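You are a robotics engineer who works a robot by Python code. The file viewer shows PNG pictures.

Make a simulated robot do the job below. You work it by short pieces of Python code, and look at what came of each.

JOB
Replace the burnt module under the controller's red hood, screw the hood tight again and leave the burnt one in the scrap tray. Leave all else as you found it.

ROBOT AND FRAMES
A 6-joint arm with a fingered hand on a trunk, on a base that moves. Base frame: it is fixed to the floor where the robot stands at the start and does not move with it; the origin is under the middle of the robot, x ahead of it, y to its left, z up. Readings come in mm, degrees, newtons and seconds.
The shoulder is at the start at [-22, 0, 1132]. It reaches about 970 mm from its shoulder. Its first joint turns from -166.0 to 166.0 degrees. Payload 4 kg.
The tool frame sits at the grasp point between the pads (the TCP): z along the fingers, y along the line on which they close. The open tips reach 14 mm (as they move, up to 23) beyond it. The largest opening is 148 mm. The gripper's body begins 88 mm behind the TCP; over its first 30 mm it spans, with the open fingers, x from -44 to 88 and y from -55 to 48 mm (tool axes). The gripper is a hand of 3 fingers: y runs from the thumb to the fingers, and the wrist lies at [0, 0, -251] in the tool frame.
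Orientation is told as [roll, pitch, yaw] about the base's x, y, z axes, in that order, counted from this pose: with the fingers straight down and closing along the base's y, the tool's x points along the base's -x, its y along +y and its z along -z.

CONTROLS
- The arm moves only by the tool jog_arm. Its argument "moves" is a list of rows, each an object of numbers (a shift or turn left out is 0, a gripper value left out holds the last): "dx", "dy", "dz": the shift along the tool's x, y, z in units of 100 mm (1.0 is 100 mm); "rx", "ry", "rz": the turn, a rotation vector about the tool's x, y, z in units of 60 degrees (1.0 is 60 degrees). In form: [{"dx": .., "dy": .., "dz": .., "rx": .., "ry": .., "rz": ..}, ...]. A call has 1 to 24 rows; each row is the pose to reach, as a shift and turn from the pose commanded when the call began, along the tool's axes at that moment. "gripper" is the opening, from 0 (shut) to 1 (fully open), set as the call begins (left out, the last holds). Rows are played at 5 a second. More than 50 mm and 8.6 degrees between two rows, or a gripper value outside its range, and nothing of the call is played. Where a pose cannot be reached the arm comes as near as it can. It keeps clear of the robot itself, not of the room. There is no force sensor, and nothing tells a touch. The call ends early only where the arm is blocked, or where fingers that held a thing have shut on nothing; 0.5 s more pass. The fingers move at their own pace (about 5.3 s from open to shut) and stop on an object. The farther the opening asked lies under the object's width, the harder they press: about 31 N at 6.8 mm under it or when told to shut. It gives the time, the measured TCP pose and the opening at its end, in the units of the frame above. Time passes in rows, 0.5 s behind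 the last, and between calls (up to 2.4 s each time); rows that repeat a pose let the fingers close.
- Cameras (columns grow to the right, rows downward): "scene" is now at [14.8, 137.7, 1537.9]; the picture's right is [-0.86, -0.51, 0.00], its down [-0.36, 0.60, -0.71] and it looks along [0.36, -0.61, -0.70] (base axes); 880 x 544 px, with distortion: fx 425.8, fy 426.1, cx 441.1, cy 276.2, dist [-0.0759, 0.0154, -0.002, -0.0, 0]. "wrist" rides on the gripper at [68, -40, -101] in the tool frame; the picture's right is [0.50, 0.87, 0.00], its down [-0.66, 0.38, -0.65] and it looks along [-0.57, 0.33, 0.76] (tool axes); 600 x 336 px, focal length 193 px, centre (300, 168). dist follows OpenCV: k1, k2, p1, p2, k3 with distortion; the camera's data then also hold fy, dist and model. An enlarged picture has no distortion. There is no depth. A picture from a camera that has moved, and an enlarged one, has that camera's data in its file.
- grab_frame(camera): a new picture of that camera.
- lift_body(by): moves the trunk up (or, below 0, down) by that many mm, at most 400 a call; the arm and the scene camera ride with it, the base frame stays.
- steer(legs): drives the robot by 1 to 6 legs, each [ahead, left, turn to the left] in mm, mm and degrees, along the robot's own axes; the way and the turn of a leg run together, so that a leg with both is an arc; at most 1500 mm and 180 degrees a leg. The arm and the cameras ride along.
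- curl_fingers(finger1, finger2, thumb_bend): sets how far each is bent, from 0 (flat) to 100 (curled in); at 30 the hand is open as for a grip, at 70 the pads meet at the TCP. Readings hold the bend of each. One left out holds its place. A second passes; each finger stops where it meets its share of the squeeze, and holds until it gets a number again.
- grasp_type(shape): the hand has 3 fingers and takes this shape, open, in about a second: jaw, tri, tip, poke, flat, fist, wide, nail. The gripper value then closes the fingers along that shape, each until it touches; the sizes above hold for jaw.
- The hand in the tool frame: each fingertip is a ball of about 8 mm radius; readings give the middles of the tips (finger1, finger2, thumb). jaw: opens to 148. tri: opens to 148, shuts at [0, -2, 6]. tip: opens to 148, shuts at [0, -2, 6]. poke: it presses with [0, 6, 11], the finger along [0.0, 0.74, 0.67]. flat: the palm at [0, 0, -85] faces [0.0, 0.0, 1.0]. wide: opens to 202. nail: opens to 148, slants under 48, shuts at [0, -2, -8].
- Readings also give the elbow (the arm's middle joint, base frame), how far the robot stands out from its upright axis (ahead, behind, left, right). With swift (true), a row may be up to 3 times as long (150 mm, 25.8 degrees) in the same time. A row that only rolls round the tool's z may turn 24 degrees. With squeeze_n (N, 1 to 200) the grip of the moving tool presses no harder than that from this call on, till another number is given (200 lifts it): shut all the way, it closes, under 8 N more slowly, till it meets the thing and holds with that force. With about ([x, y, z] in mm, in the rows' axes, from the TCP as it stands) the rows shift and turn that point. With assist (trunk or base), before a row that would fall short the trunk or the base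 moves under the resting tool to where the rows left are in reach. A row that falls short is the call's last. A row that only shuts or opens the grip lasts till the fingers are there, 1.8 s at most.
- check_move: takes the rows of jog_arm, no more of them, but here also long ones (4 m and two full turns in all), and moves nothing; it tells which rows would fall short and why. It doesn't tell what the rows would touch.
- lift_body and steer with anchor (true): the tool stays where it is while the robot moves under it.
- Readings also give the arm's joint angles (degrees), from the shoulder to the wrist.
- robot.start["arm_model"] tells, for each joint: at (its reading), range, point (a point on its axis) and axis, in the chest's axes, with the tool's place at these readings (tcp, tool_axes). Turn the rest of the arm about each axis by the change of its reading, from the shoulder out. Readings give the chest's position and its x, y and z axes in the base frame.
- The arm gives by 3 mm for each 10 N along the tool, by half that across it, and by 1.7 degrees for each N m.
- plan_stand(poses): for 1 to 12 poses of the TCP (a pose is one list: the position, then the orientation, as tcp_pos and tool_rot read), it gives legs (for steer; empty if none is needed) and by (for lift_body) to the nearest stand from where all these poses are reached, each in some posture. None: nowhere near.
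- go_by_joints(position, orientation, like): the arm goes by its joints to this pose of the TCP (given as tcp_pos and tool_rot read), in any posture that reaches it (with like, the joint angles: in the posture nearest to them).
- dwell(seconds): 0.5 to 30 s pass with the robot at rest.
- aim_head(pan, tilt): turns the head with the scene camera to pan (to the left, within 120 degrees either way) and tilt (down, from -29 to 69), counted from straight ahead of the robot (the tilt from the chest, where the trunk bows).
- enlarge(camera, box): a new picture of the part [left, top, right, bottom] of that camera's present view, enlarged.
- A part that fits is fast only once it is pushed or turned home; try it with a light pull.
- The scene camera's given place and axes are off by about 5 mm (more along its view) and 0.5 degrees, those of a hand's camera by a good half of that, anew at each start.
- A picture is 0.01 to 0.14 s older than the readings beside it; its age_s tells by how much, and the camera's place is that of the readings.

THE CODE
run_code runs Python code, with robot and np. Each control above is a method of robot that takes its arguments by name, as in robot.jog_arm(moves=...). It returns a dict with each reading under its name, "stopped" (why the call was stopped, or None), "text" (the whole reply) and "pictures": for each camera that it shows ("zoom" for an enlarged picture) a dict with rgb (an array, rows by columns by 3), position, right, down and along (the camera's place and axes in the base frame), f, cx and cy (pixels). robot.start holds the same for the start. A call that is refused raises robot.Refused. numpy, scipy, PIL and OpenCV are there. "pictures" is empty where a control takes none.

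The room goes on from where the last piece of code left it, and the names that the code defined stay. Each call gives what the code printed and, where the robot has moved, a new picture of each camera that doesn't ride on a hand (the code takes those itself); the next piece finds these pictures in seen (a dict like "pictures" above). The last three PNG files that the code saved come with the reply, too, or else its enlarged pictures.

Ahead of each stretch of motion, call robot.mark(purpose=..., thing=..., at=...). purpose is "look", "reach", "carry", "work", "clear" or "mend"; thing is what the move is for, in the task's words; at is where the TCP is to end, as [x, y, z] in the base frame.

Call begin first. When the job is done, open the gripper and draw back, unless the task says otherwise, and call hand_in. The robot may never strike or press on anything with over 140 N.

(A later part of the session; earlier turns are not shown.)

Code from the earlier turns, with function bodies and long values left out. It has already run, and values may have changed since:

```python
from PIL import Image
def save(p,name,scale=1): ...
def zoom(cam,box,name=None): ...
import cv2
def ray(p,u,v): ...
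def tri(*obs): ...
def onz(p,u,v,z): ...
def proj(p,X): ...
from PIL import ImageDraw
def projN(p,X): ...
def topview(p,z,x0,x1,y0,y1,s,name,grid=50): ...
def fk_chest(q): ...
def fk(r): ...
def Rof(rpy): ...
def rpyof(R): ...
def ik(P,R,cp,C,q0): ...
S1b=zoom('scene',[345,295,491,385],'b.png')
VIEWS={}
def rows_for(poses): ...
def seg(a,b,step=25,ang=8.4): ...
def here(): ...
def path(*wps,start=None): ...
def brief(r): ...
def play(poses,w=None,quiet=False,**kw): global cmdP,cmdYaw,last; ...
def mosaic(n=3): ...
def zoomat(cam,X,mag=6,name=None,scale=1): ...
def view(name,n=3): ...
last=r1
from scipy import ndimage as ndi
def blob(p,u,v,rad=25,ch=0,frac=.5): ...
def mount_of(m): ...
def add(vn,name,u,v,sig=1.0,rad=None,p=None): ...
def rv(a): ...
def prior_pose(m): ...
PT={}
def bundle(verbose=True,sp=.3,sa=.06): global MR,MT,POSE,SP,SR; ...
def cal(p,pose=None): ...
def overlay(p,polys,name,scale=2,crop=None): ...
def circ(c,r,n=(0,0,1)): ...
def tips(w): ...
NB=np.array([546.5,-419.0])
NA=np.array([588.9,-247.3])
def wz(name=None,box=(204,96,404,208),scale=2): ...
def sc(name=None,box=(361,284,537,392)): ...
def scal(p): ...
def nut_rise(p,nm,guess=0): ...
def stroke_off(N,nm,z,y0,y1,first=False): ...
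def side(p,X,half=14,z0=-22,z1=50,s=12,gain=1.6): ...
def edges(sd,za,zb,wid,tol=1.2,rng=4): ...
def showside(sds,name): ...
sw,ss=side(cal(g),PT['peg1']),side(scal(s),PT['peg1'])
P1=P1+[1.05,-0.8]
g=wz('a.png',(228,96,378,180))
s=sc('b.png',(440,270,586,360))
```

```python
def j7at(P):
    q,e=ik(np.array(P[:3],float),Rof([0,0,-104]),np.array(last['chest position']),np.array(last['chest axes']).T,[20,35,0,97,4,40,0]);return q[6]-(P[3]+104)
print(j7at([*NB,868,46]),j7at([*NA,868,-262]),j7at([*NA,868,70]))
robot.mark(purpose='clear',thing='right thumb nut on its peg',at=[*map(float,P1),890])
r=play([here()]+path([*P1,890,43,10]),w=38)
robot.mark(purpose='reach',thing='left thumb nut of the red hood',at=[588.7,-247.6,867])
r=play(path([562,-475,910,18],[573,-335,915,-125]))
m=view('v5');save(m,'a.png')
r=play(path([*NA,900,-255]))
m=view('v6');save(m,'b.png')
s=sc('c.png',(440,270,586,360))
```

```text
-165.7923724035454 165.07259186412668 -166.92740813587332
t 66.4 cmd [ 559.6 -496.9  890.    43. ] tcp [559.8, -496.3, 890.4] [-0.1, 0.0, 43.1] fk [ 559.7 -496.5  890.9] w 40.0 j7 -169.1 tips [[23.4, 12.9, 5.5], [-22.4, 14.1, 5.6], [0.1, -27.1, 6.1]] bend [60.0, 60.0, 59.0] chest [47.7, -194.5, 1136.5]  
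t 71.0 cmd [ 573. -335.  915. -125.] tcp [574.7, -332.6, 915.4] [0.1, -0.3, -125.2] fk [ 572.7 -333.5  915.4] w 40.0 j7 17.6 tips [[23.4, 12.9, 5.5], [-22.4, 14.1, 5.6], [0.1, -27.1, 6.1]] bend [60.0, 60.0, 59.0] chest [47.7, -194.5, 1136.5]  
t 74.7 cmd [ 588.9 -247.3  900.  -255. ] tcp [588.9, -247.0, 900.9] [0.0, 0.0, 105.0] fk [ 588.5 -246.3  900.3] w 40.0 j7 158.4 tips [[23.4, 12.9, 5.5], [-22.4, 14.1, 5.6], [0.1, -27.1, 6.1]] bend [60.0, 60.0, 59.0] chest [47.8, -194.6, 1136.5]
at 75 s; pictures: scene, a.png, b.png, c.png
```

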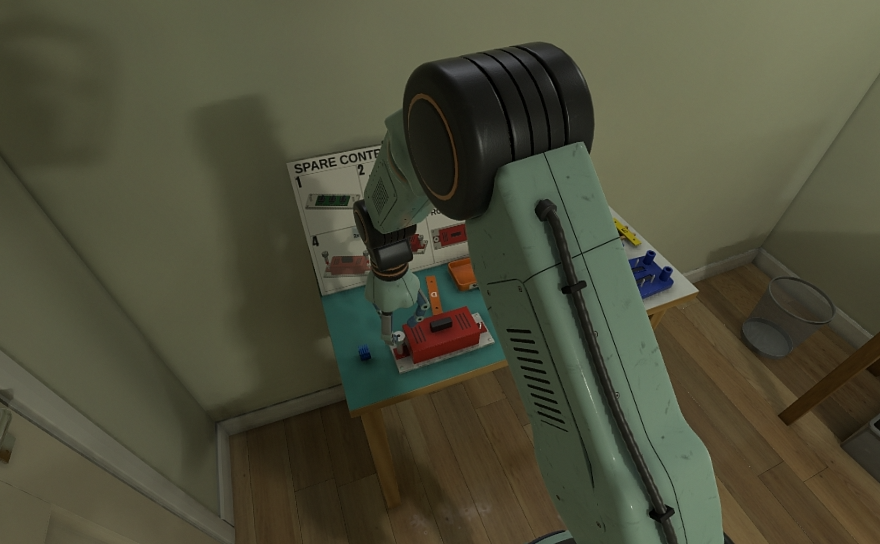

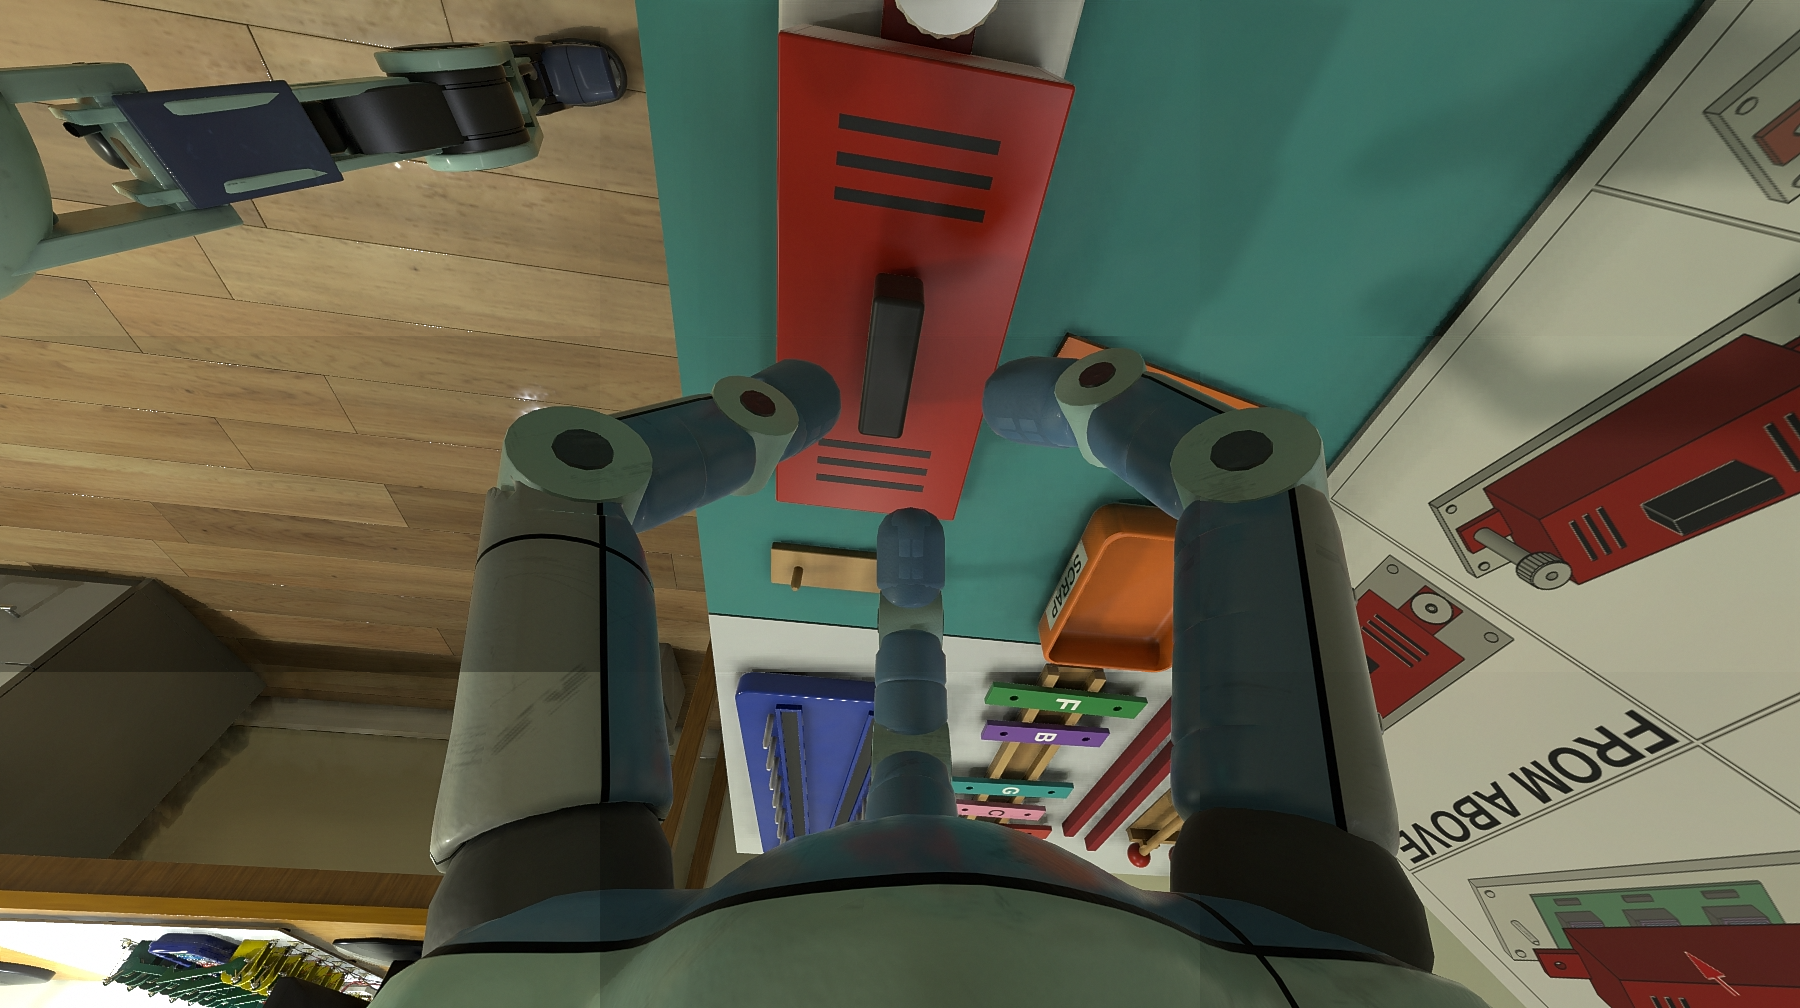

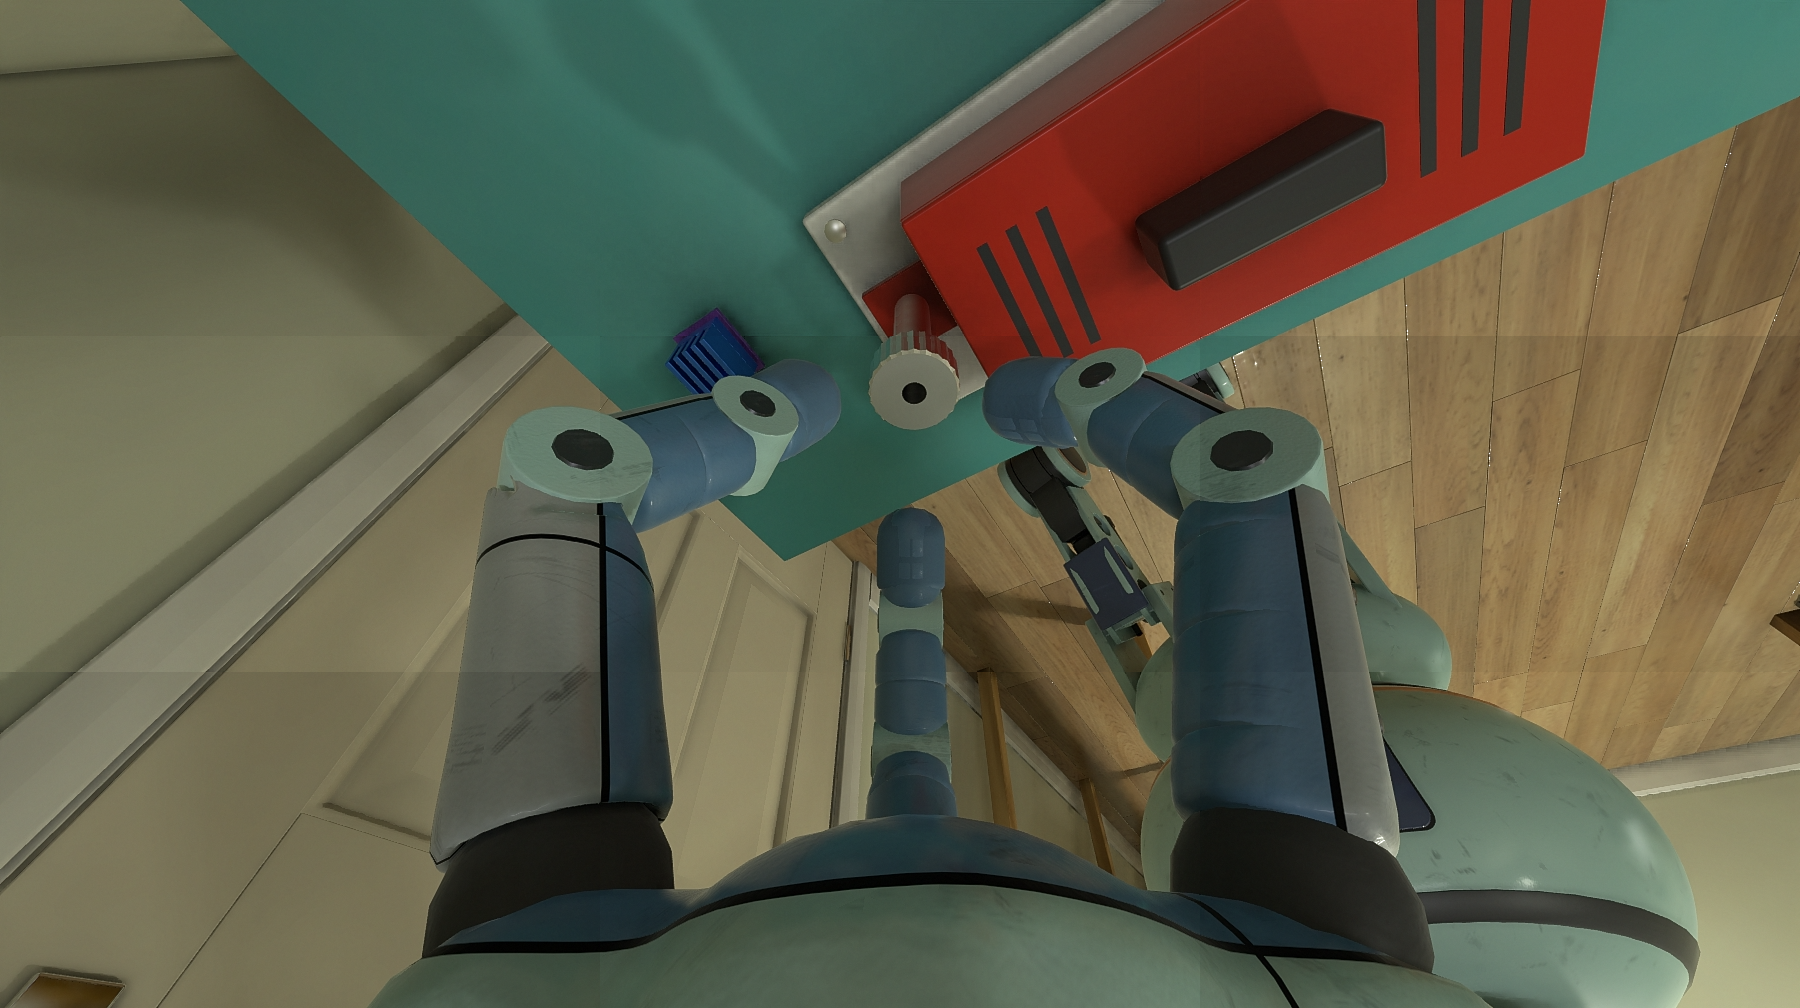

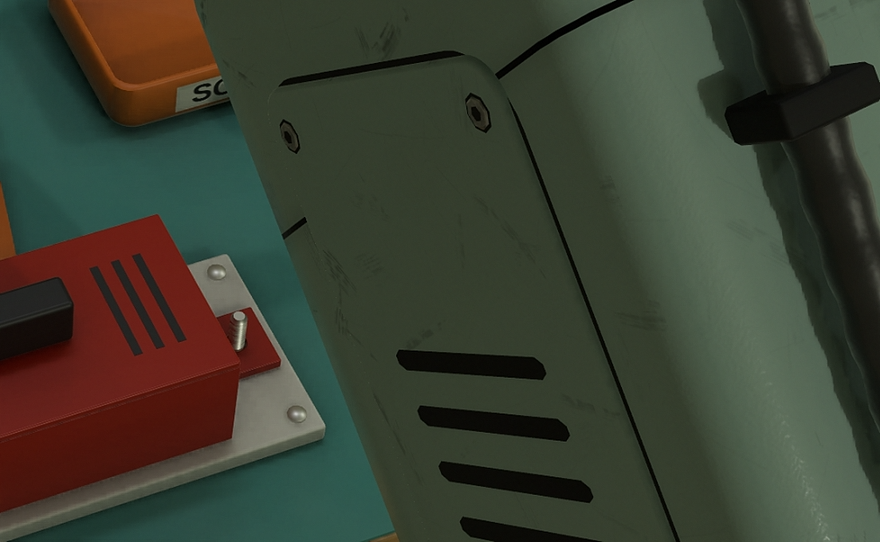

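```python
for name,u,v,rad in [('vA1',919,134,100),('vA2',914,171,100),('vA3',909,204,100),('vB2',872,466,70),('vB1',870,483,70)]: add('v5',name,u,v,.8,rad)
for name,u,v in [('hood++',779,31),('hood+-',1075,85),('hood-+',777,500),('hood--',954,519),('peg2',796,587)]: add('v5',name,u,v,1.2)
add('v6','nutA',914,393,.6,24)
for name,u,v in [('hood+-',902,221),('hood-+',1585,155),('riv+-',836,230.5)]: add('v6',name,u,v,1.5)
add('v1','hood+-',1066,503,1.2);add('S','hood+-',347,178,1.5,p=S1b)
bundle()
```

```text
mount [-0.46 -2.68 -0.24 -0.22 -0.15  0.01] [0.33 0.35 2.71 0.09 0.1  0.11] scene [ 1.15 -2.64 -1.35  0.16  0.04 -0.43] rms 0.5820978627835569
v1 [ 0.1  -0.07 -0.13] [-0.    0.03  0.11]
v2 [-0.06 -0.31  0.19] [   0.07   -0.04 -140.06]
v3 [ 0.06 -0.35  0.16] [-0.03 -0.14 80.14]
v4 [ 0.33 -0.42 -0.25] [-0.04  0.05 45.96]
v5 [0.47 1.05 0.17] [   0.02   -0.13 -125.12]
v6 [-0.01  0.27  0.32] [  0.     0.02 105.01]
D1 [ 647.59 -377.47  800.72] [0.31 0.29 2.83]
D2 [ 721.91 -412.52  800.56] [0.51 0.42 2.85]
hood++ [ 550.41 -256.65  848.75] [0.39 0.36 2.81]
hood+- [ 618.   -272.82  847.44] [0.36 0.33 2.86]
hood-+ [ 517.26 -394.01  848.72] [0.24 0.27 2.77]
hood-- [ 584.72 -410.54  847.63] [0.36 0.45 2.85]
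nutA [ 588.26 -247.84  863.72] [0.33 0.33 2.78]
nutB [ 546.61 -419.15  864.06] [0.2  0.21 2.76]
peg1 [ 558.69 -496.04  815.93] [0.37 0.33 2.93]
peg2 [ 500.77 -482.08  815.85] [0.35 0.33 2.83]
riv+- [ 634.98 -274.46  900.46] [ 3781.16  8345.09 30266.53]
riv-+ [ 511.75 -418.95  805.62] [0.3  0.32 2.83]
riv-- [ 577.84 -435.01  805.28] [0.34 0.35 2.9 ]
vA1 [ 580.32 -279.02  848.88] [0.31 0.28 2.8 ]
vA2 [ 578.45 -286.82  848.82] [0.3  0.27 2.79]
vA3 [ 576.66 -294.66  848.7 ] [0.29 0.26 2.79]
vB1 [ 553.93 -388.15  848.59] [0.2  0.22 2.78]
vB2 [ 555.81 -380.34  848.63] [0.2  0.21 2.78]
vB3 [ 557.73 -372.52  848.76] [0.21 0.2  2.78]
woodFL [ 576.35 -486.19  802.  ] [0.5  0.34 3.31]
woodFR [ 570.15 -513.13  801.2 ] [1.05 0.92 3.45]
woodNL [ 489.2  -465.18  802.62] [0.36 0.34 2.86]
woodNR [ 482.79 -491.77  802.73] [0.49 0.45 2.88]
res ('v2', 'woodNL') [-0.67  2.67]
res ('S', 'hood++') [-0.88  2.69]
at 75 s; pictures: none, as the robot has not moved
```

```python
NA=np.array([588.4,-247.8])
r=play(path([*NA,882,-262,15],[*NA,866.5,-262,8]))
robot.mark(purpose='work',thing='unscrew the left thumb nut',at=[588.4,-247.8,874])
def stroke_off(N,nm,z,y0,y1,first=False,up=3.5):
    if not first:
        play([here()]+path([*N,z,y0,10,22]),w=33,quiet=True)
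    play([here()],w=0,quiet=True);z0=last['tcp_pos'][2]
    assert 17<last['width']<26,last['width']
    play(path([*N,z+up*.06,y0+20,10,7 if first else 10],[*N,z+up,y1,10,20]))
    s=sc('b.png');dz=last['tcp_pos'][2]-z0
    nr=nut_rise(s,nm,z-866.5+dz)
    print('tcp rose',round(dz,1),nr);wz('a.png');return nr[0]
h=stroke_off(NA,'nutA',866.5,-262,69,first=True,up=1.2)
```

```text
t 75.8 cmd [ 588.4 -247.8  866.5 -262. ] tcp [587.8, -248.4, 866.8] [-0.1, 0.1, 98.2] fk [ 587.5 -247.5  866.8] w 40.0 j7 165.1 tips [[23.4, 12.9, 5.5], [-22.4, 14.1, 5.6], [0.1, -27.1, 6.1]] bend [60.0, 60.0, 59.0] chest [47.8, -194.6, 1136.5]  
t 81.6 cmd [ 588.4 -247.8  867.7   69. ] tcp [590.2, -247.4, 868.0] [-0.3, -0.1, 69.2] fk [ 589.6 -248.   867.9] w 21.6 j7 -166.1 tips [[15.0, 8.2, 3.4], [-13.9, 8.8, 4.9], [0.4, -14.5, 4.5]] bend [65.0, 66.0, 65.0] chest [48.1, -194.7, 1136.5]  
tcp rose 1.1 (0.92, 186, array([-0.2,  0.5]))
at 82 s; pictures: scene, b.png, a.png
```

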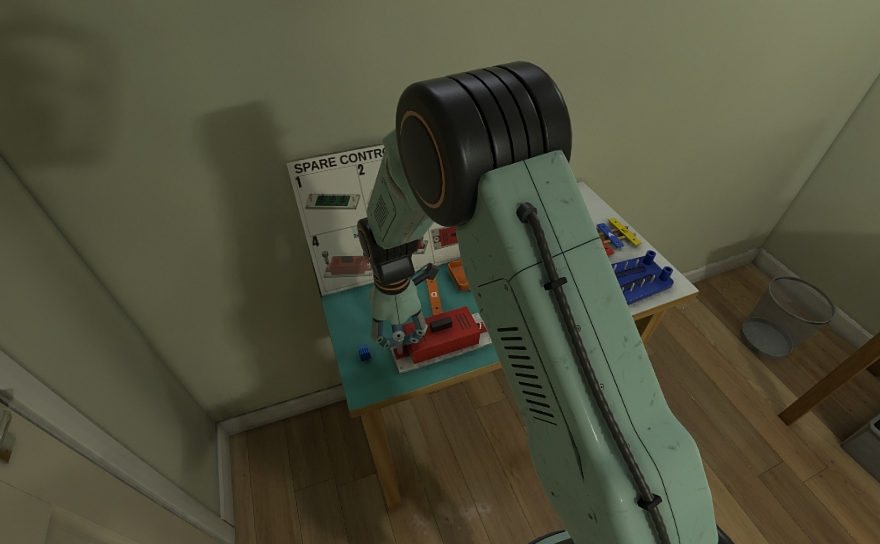

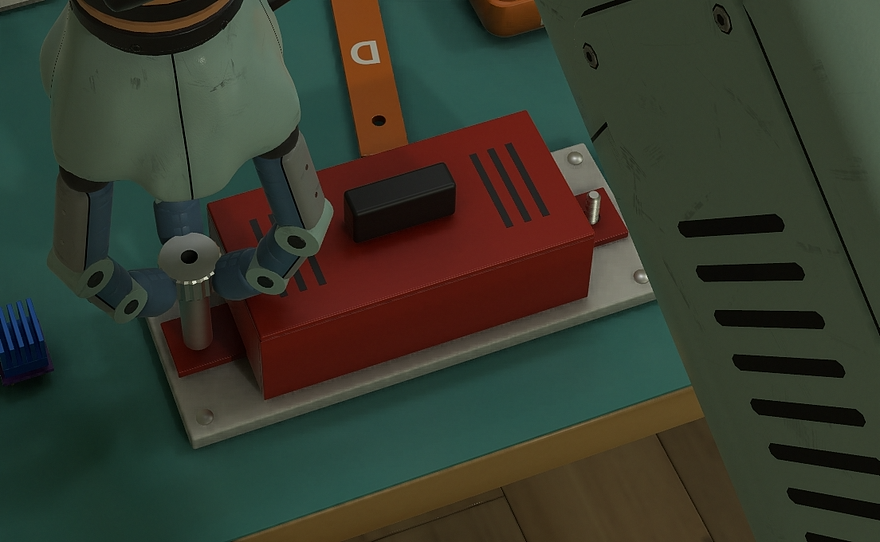

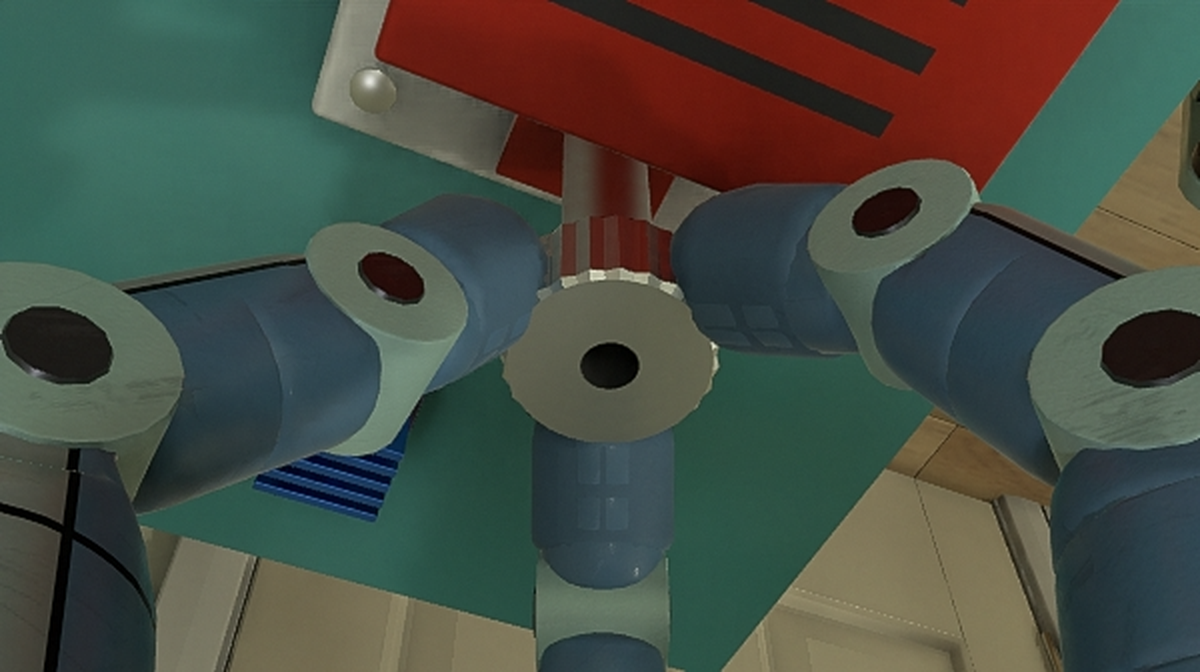

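```python
NA=np.array([588.7,-247.7]);prev=h
for k in range(1,5):
    h=stroke_off(NA,'nutA',866.5+.93*k,-262,69,up=3)
    if not .5<h-prev<1.5: break
    prev=h
```

```text
t 92.1 cmd [ 588.7 -247.7  870.4   69. ] tcp [589.5, -248.0, 867.7] [0.1, 0.2, 69.1] fk [ 588.8 -247.3  868.6] w 20.8 j7 -166.0 tips [[15.2, 9.4, 5.2], [-13.8, 8.3, 5.5], [-0.5, -16.3, 4.9]] bend [65.0, 66.0, 65.0] chest [48.1, -194.6, 1136.5]  
tcp rose 1.0 (1.89, 186, array([0. , 0.5]))
t 102.0 cmd [ 588.7 -247.7  871.4   69. ] tcp [589.0, -246.8, 870.7] [0.1, 0.3, 69.3] fk [ 588.1 -247.6  870.1] w 17.9 j7 -166.1 tips [[15.0, 7.8, 6.6], [-13.7, 9.3, 4.9], [-0.1, -15.8, 5.5]] bend [65.0, 66.0, 65.0] chest [47.8, -194.8, 1136.5]  
tcp rose 1.6 (2.75, 187, array([-0.9,  0.4]))
t 112.0 cmd [ 588.7 -247.7  872.3   69. ] tcp [588.7, -247.3, 871.2] [0.1, -0.3, 69.1] fk [ 588.6 -248.   871. ] w 20.0 j7 -166.5 tips [[14.9, 7.4, 4.8], [-13.7, 8.5, 5.3], [0.1, -17.0, 5.2]] bend [65.0, 66.0, 65.0] chest [47.9, -194.7, 1136.5]  
tcp rose 0.9 (3.9, 186, array([-0.5,  0.6]))
t 121.7 cmd [ 588.7 -247.7  873.2   69. ] tcp [590.4, -247.3, 874.2] [0.1, 0.1, 69.2] fk [ 587.8 -247.4  874.2] w 19.1 j7 -166.0 tips [[14.1, 8.4, 4.1], [-15.1, 9.6, 4.8], [0.0, -15.5, 4.8]] bend [66.0, 65.0, 65.0] chest [47.8, -194.6, 1136.5]  
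tcp rose 3.5 (7.45, 188, array([-0.5,  0.4]))
at 122 s; pictures: scene, b.png, a.png
```

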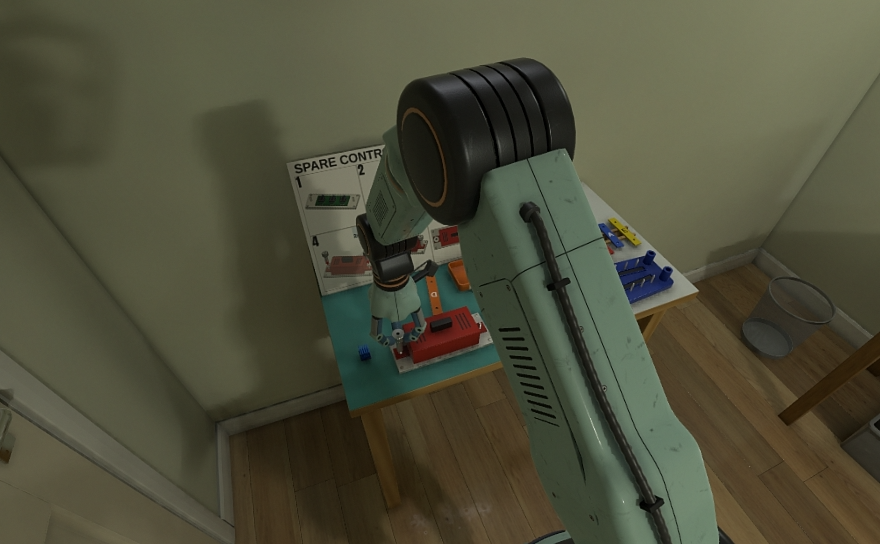

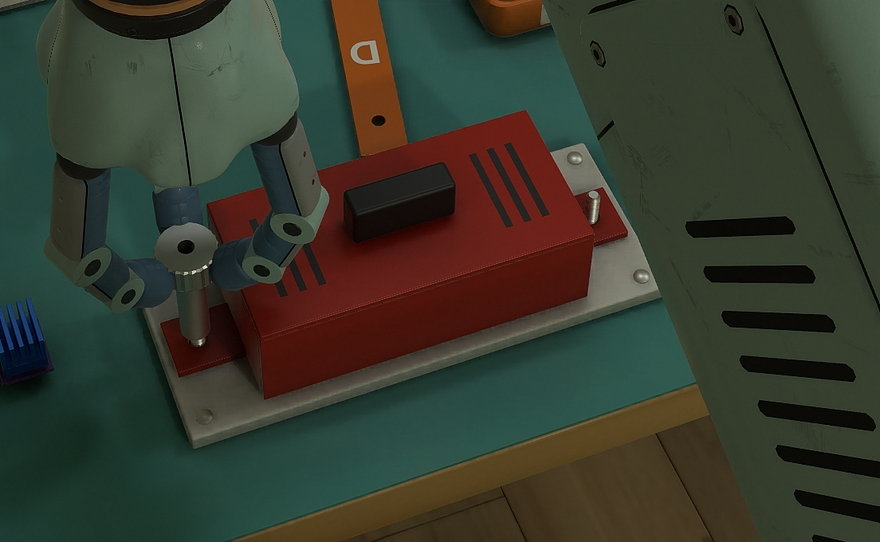

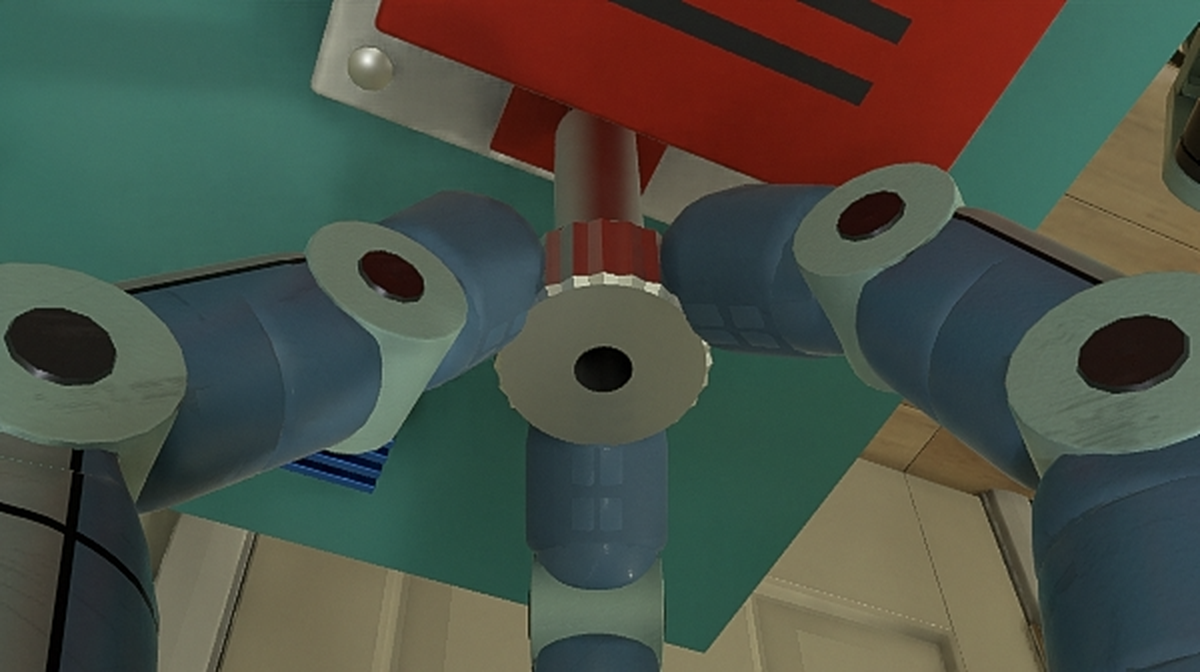

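```python
P2=PT['peg2'][:2]+[.6,-.5]
robot.mark(purpose='carry',thing='left thumb nut to its peg on the rest',at=[*map(float,P2),861.5])
r=play(path([*NA,892,69,6.5],[588.7,-247,922,62,16],[580,-270,940,54,30],[515,-445,940,22,40],[*P2,918,16.4,25],[*P2,894,16.4,14],[*P2,882,16.4,6]))
g=wz('a.png',(228,96,378,180));s=sc('b.png',(440,270,586,360))
def check_over(X,g,s,wd=5.3,name='c.png',zr=(-14,-7)):
    sw,ss=side(cal(g),X),side(scal(s),X);showside([sw,ss],name);A=[];b=[]
    for sd in(sw,ss):
        e0,e1,e2=edges(sd,*zr,wd),edges(sd,7,14,12,.6),edges(sd,20,28,12,.6);print(sd['rt'].round(2).tolist(),'pin',e0,'nut',e1,e2)
        A.append(sd['rt'][:2]);b.append(e0[0]-(e1[0]-(e2[0]-e1[0])*.25))
    d=np.linalg.solve(A,b);print('shift',d.round(2).tolist());return d
d=check_over(PT['peg2'],g,s)
```

```text
t 125.7 cmd [ 501.4 -482.6  882.    16.4] tcp [500.9, -481.2, 882.3] [0.1, 0.2, 16.7] fk [ 500.4 -482.6  883. ] w 19.1 j7 -146.1 tips [[14.9, 9.0, 6.0], [-13.7, 9.2, 5.2], [0.0, -15.5, 4.8]] bend [65.0, 66.0, 65.0] chest [47.8, -194.7, 1136.5]  
[0.75, -0.66, 0.0] pin (1.2, 4.7, 4.2) nut (1.65, 11.8, 6.4) (1.25, 11.9, 2.7)
[-0.78, -0.63, 0.0] pin (0.45, 5.2, 8.1) nut (0.1, 12.0, 4.2) (0.4, 12.0, 4.1)
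shift [-0.64, 0.11]
at 126 s; pictures: scene, a.png, b.png, c.png
```

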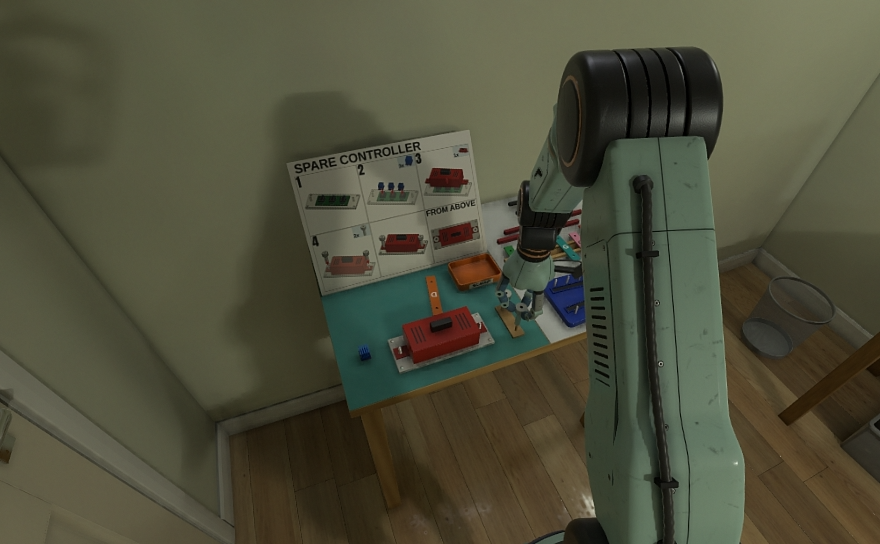

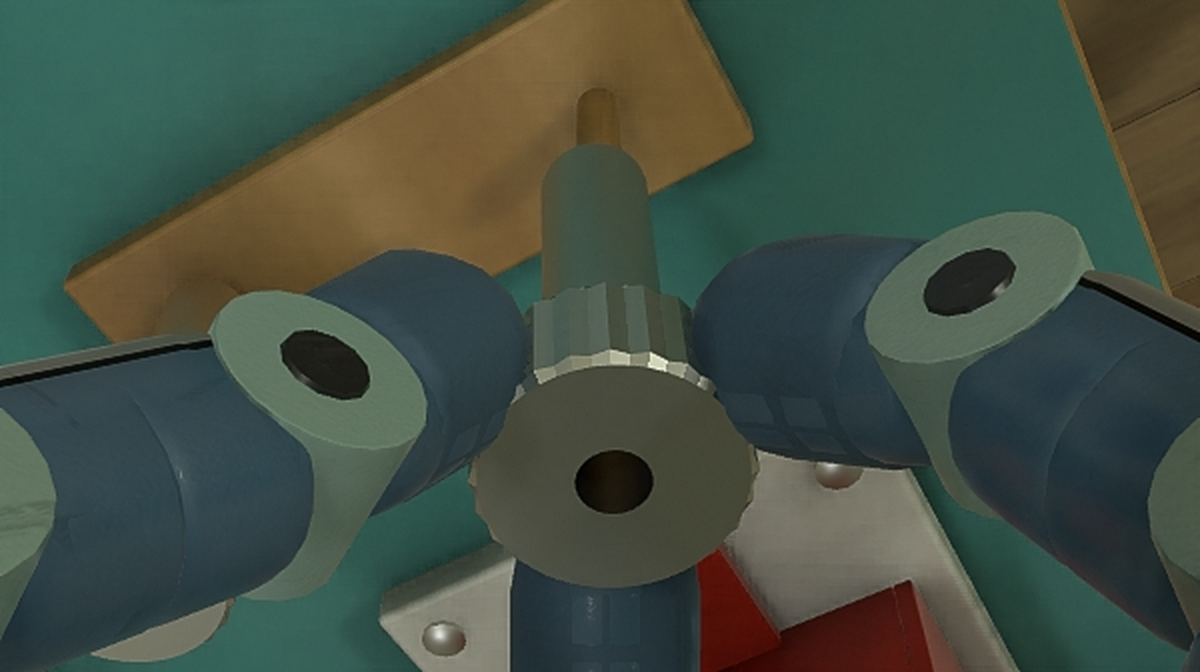

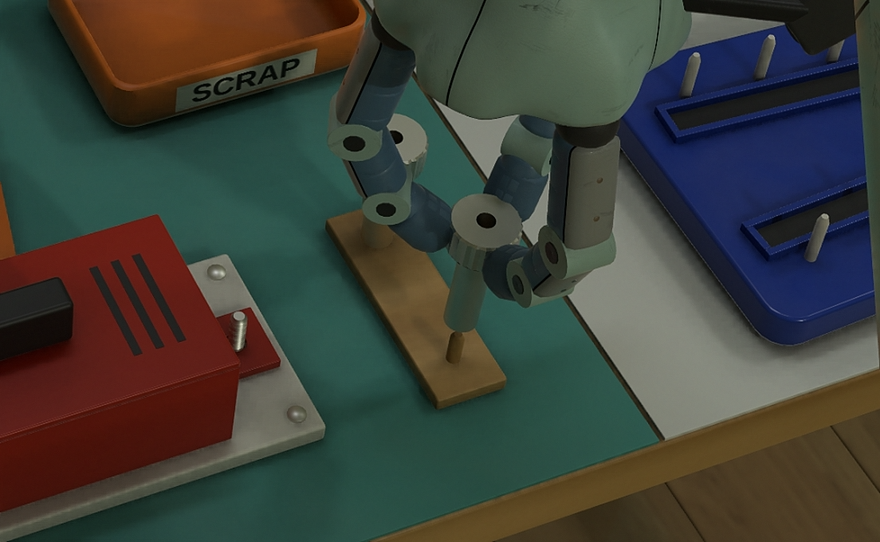

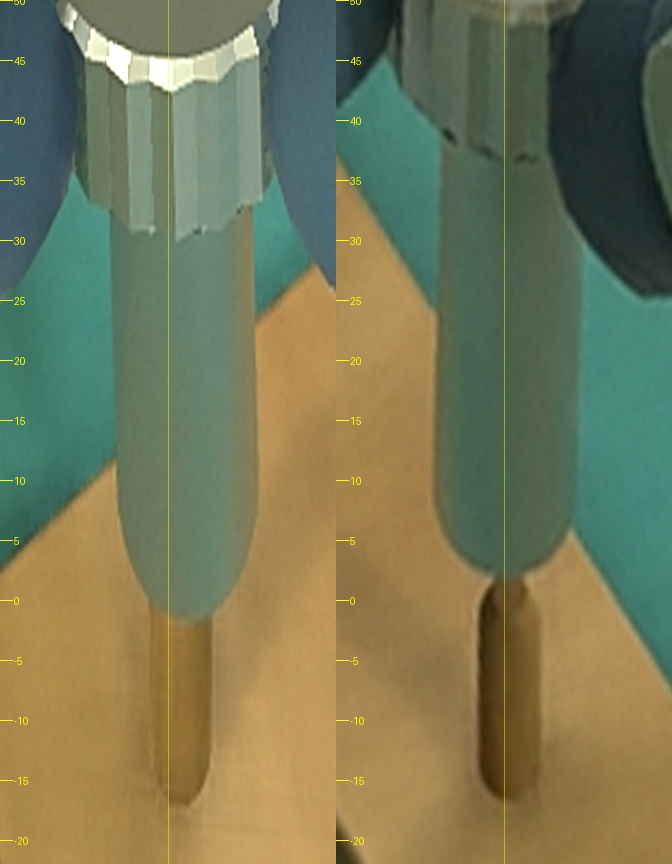

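```python
P2=P2+d
r=play(path([*P2,879,16.4,3],[*P2,870,16.4,3],[*(P2+[1,-.2]),861.3,16.4,3]))
g=wz('a.png',(228,96,378,180));s=sc('b.png',(440,270,586,360))
m=view('v7');save(m,'c.png')
SH=sc(None,(361,290,507,380));SM=sc(None,(330,330,403,375));ST=sc(None,(410,240,556,330))
```

```text
t 128.4 cmd [ 501.7 -482.7  861.3   16.4] tcp [503.0, -481.9, 861.1] [0.0, 0.3, 16.7] fk [ 501.7 -481.3  861.8] w 19.3 j7 -146.1 tips [[14.9, 9.0, 6.0], [-14.5, 8.4, 5.0], [0.0, -15.5, 4.8]] bend [65.0, 66.0, 65.0] chest [47.7, -194.7, 1136.5]
at 128 s; pictures: scene, a.png, b.png, c.png
```

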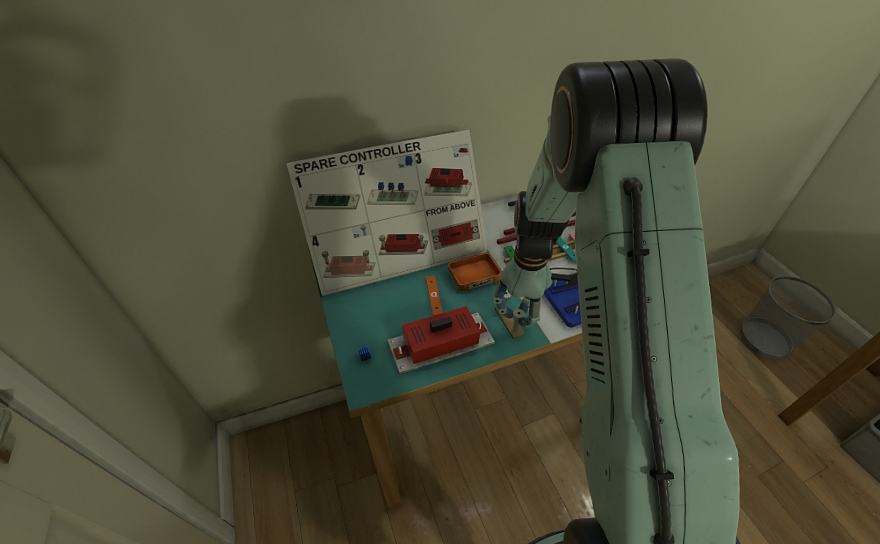

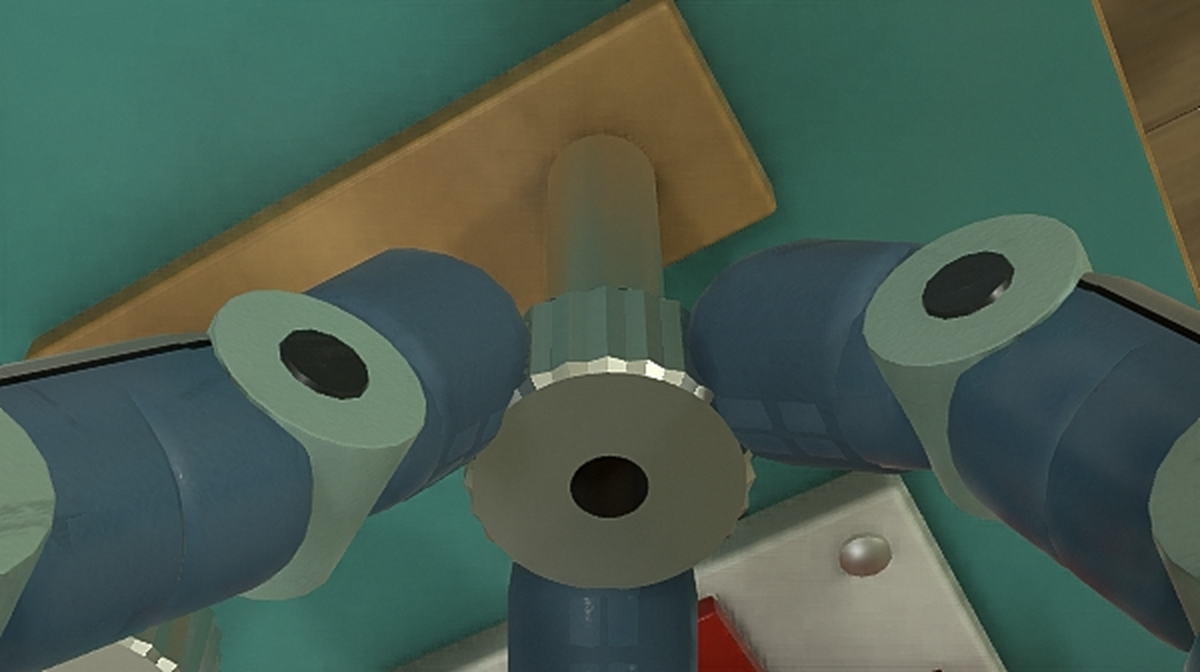

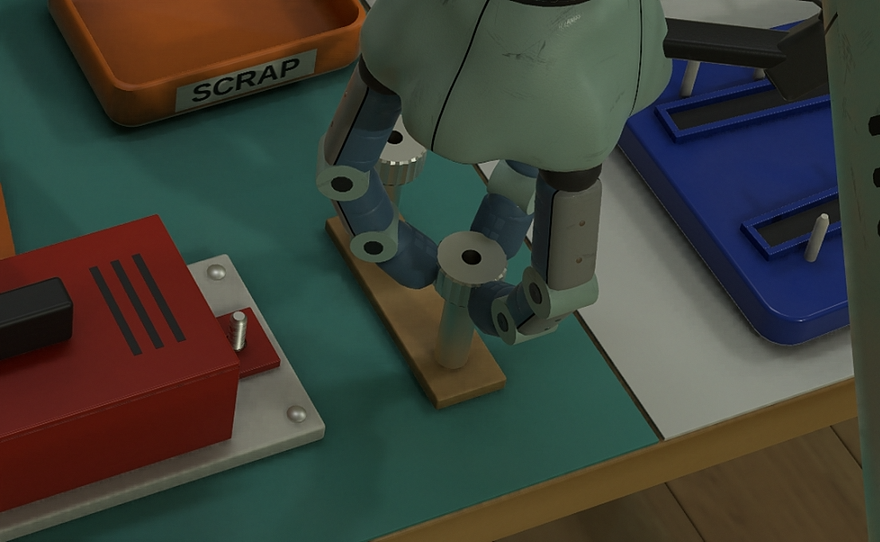

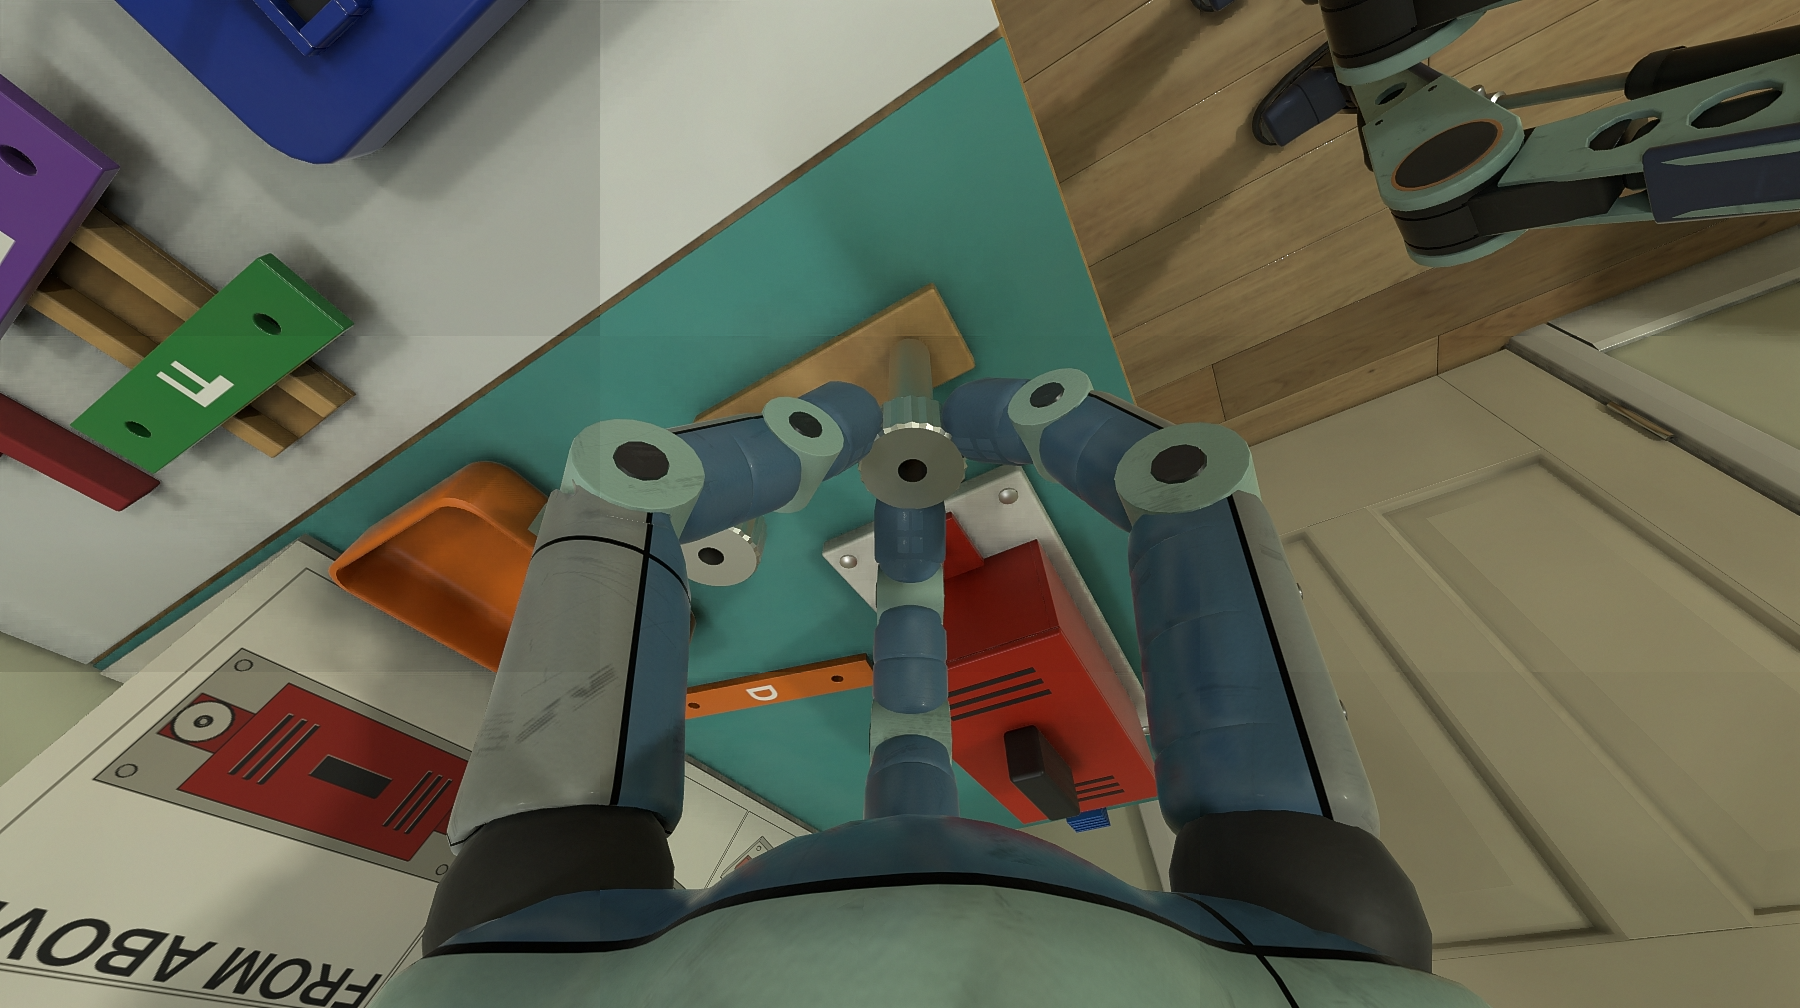

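```python
CC=(PT['nutA'][:2]+PT['nutB'][:2])/2;dv=PT['nutA'][:2]-PT['nutB'][:2];TH=np.degrees(np.arctan2(dv[1],dv[0]))-90
EU=np.array([np.cos(np.radians(TH)),np.sin(np.radians(TH))]);EV=np.array([-EU[1],EU[0]])
def B(u,v,z): return np.r_[CC+u*EU+v*EV,z]
def L(X): return np.array([(X[:2]-CC)@EU,(X[:2]-CC)@EV,X[2]])
print(CC,TH,np.linalg.norm(dv))
def V(n): return cal(VIEWS[n],POSE.get(n))
def box(u0,u1,v0,v1,z0,z1,F=None):
    F=F or B;c=[(u0,v0),(u1,v0),(u1,v1),(u0,v1),(u0,v0)]
    return [[F(a,b,z0) for a,b in c],[F(a,b,z1) for a,b in c]]+[[F(a,b,z0),F(a,b,z1)] for a,b in c[:4]]
hb=box(-7,7,-22,22,848.5,866.5)
overlay(V('v6'),hb,'a.png',3,(1100,80,1450,320));overlay(scal(SH),hb,'b.png',3,(350,100,650,320))
Sw=scal(sc(None,(310,230,540,400)));topview(Sw,796,450,870,-600,-80,2,'c.png')
```

```text
[ 567.4 -333.5] -13.666613030799013 176.30569062496681
at 128 s; pictures: a.png, b.png, c.png
```

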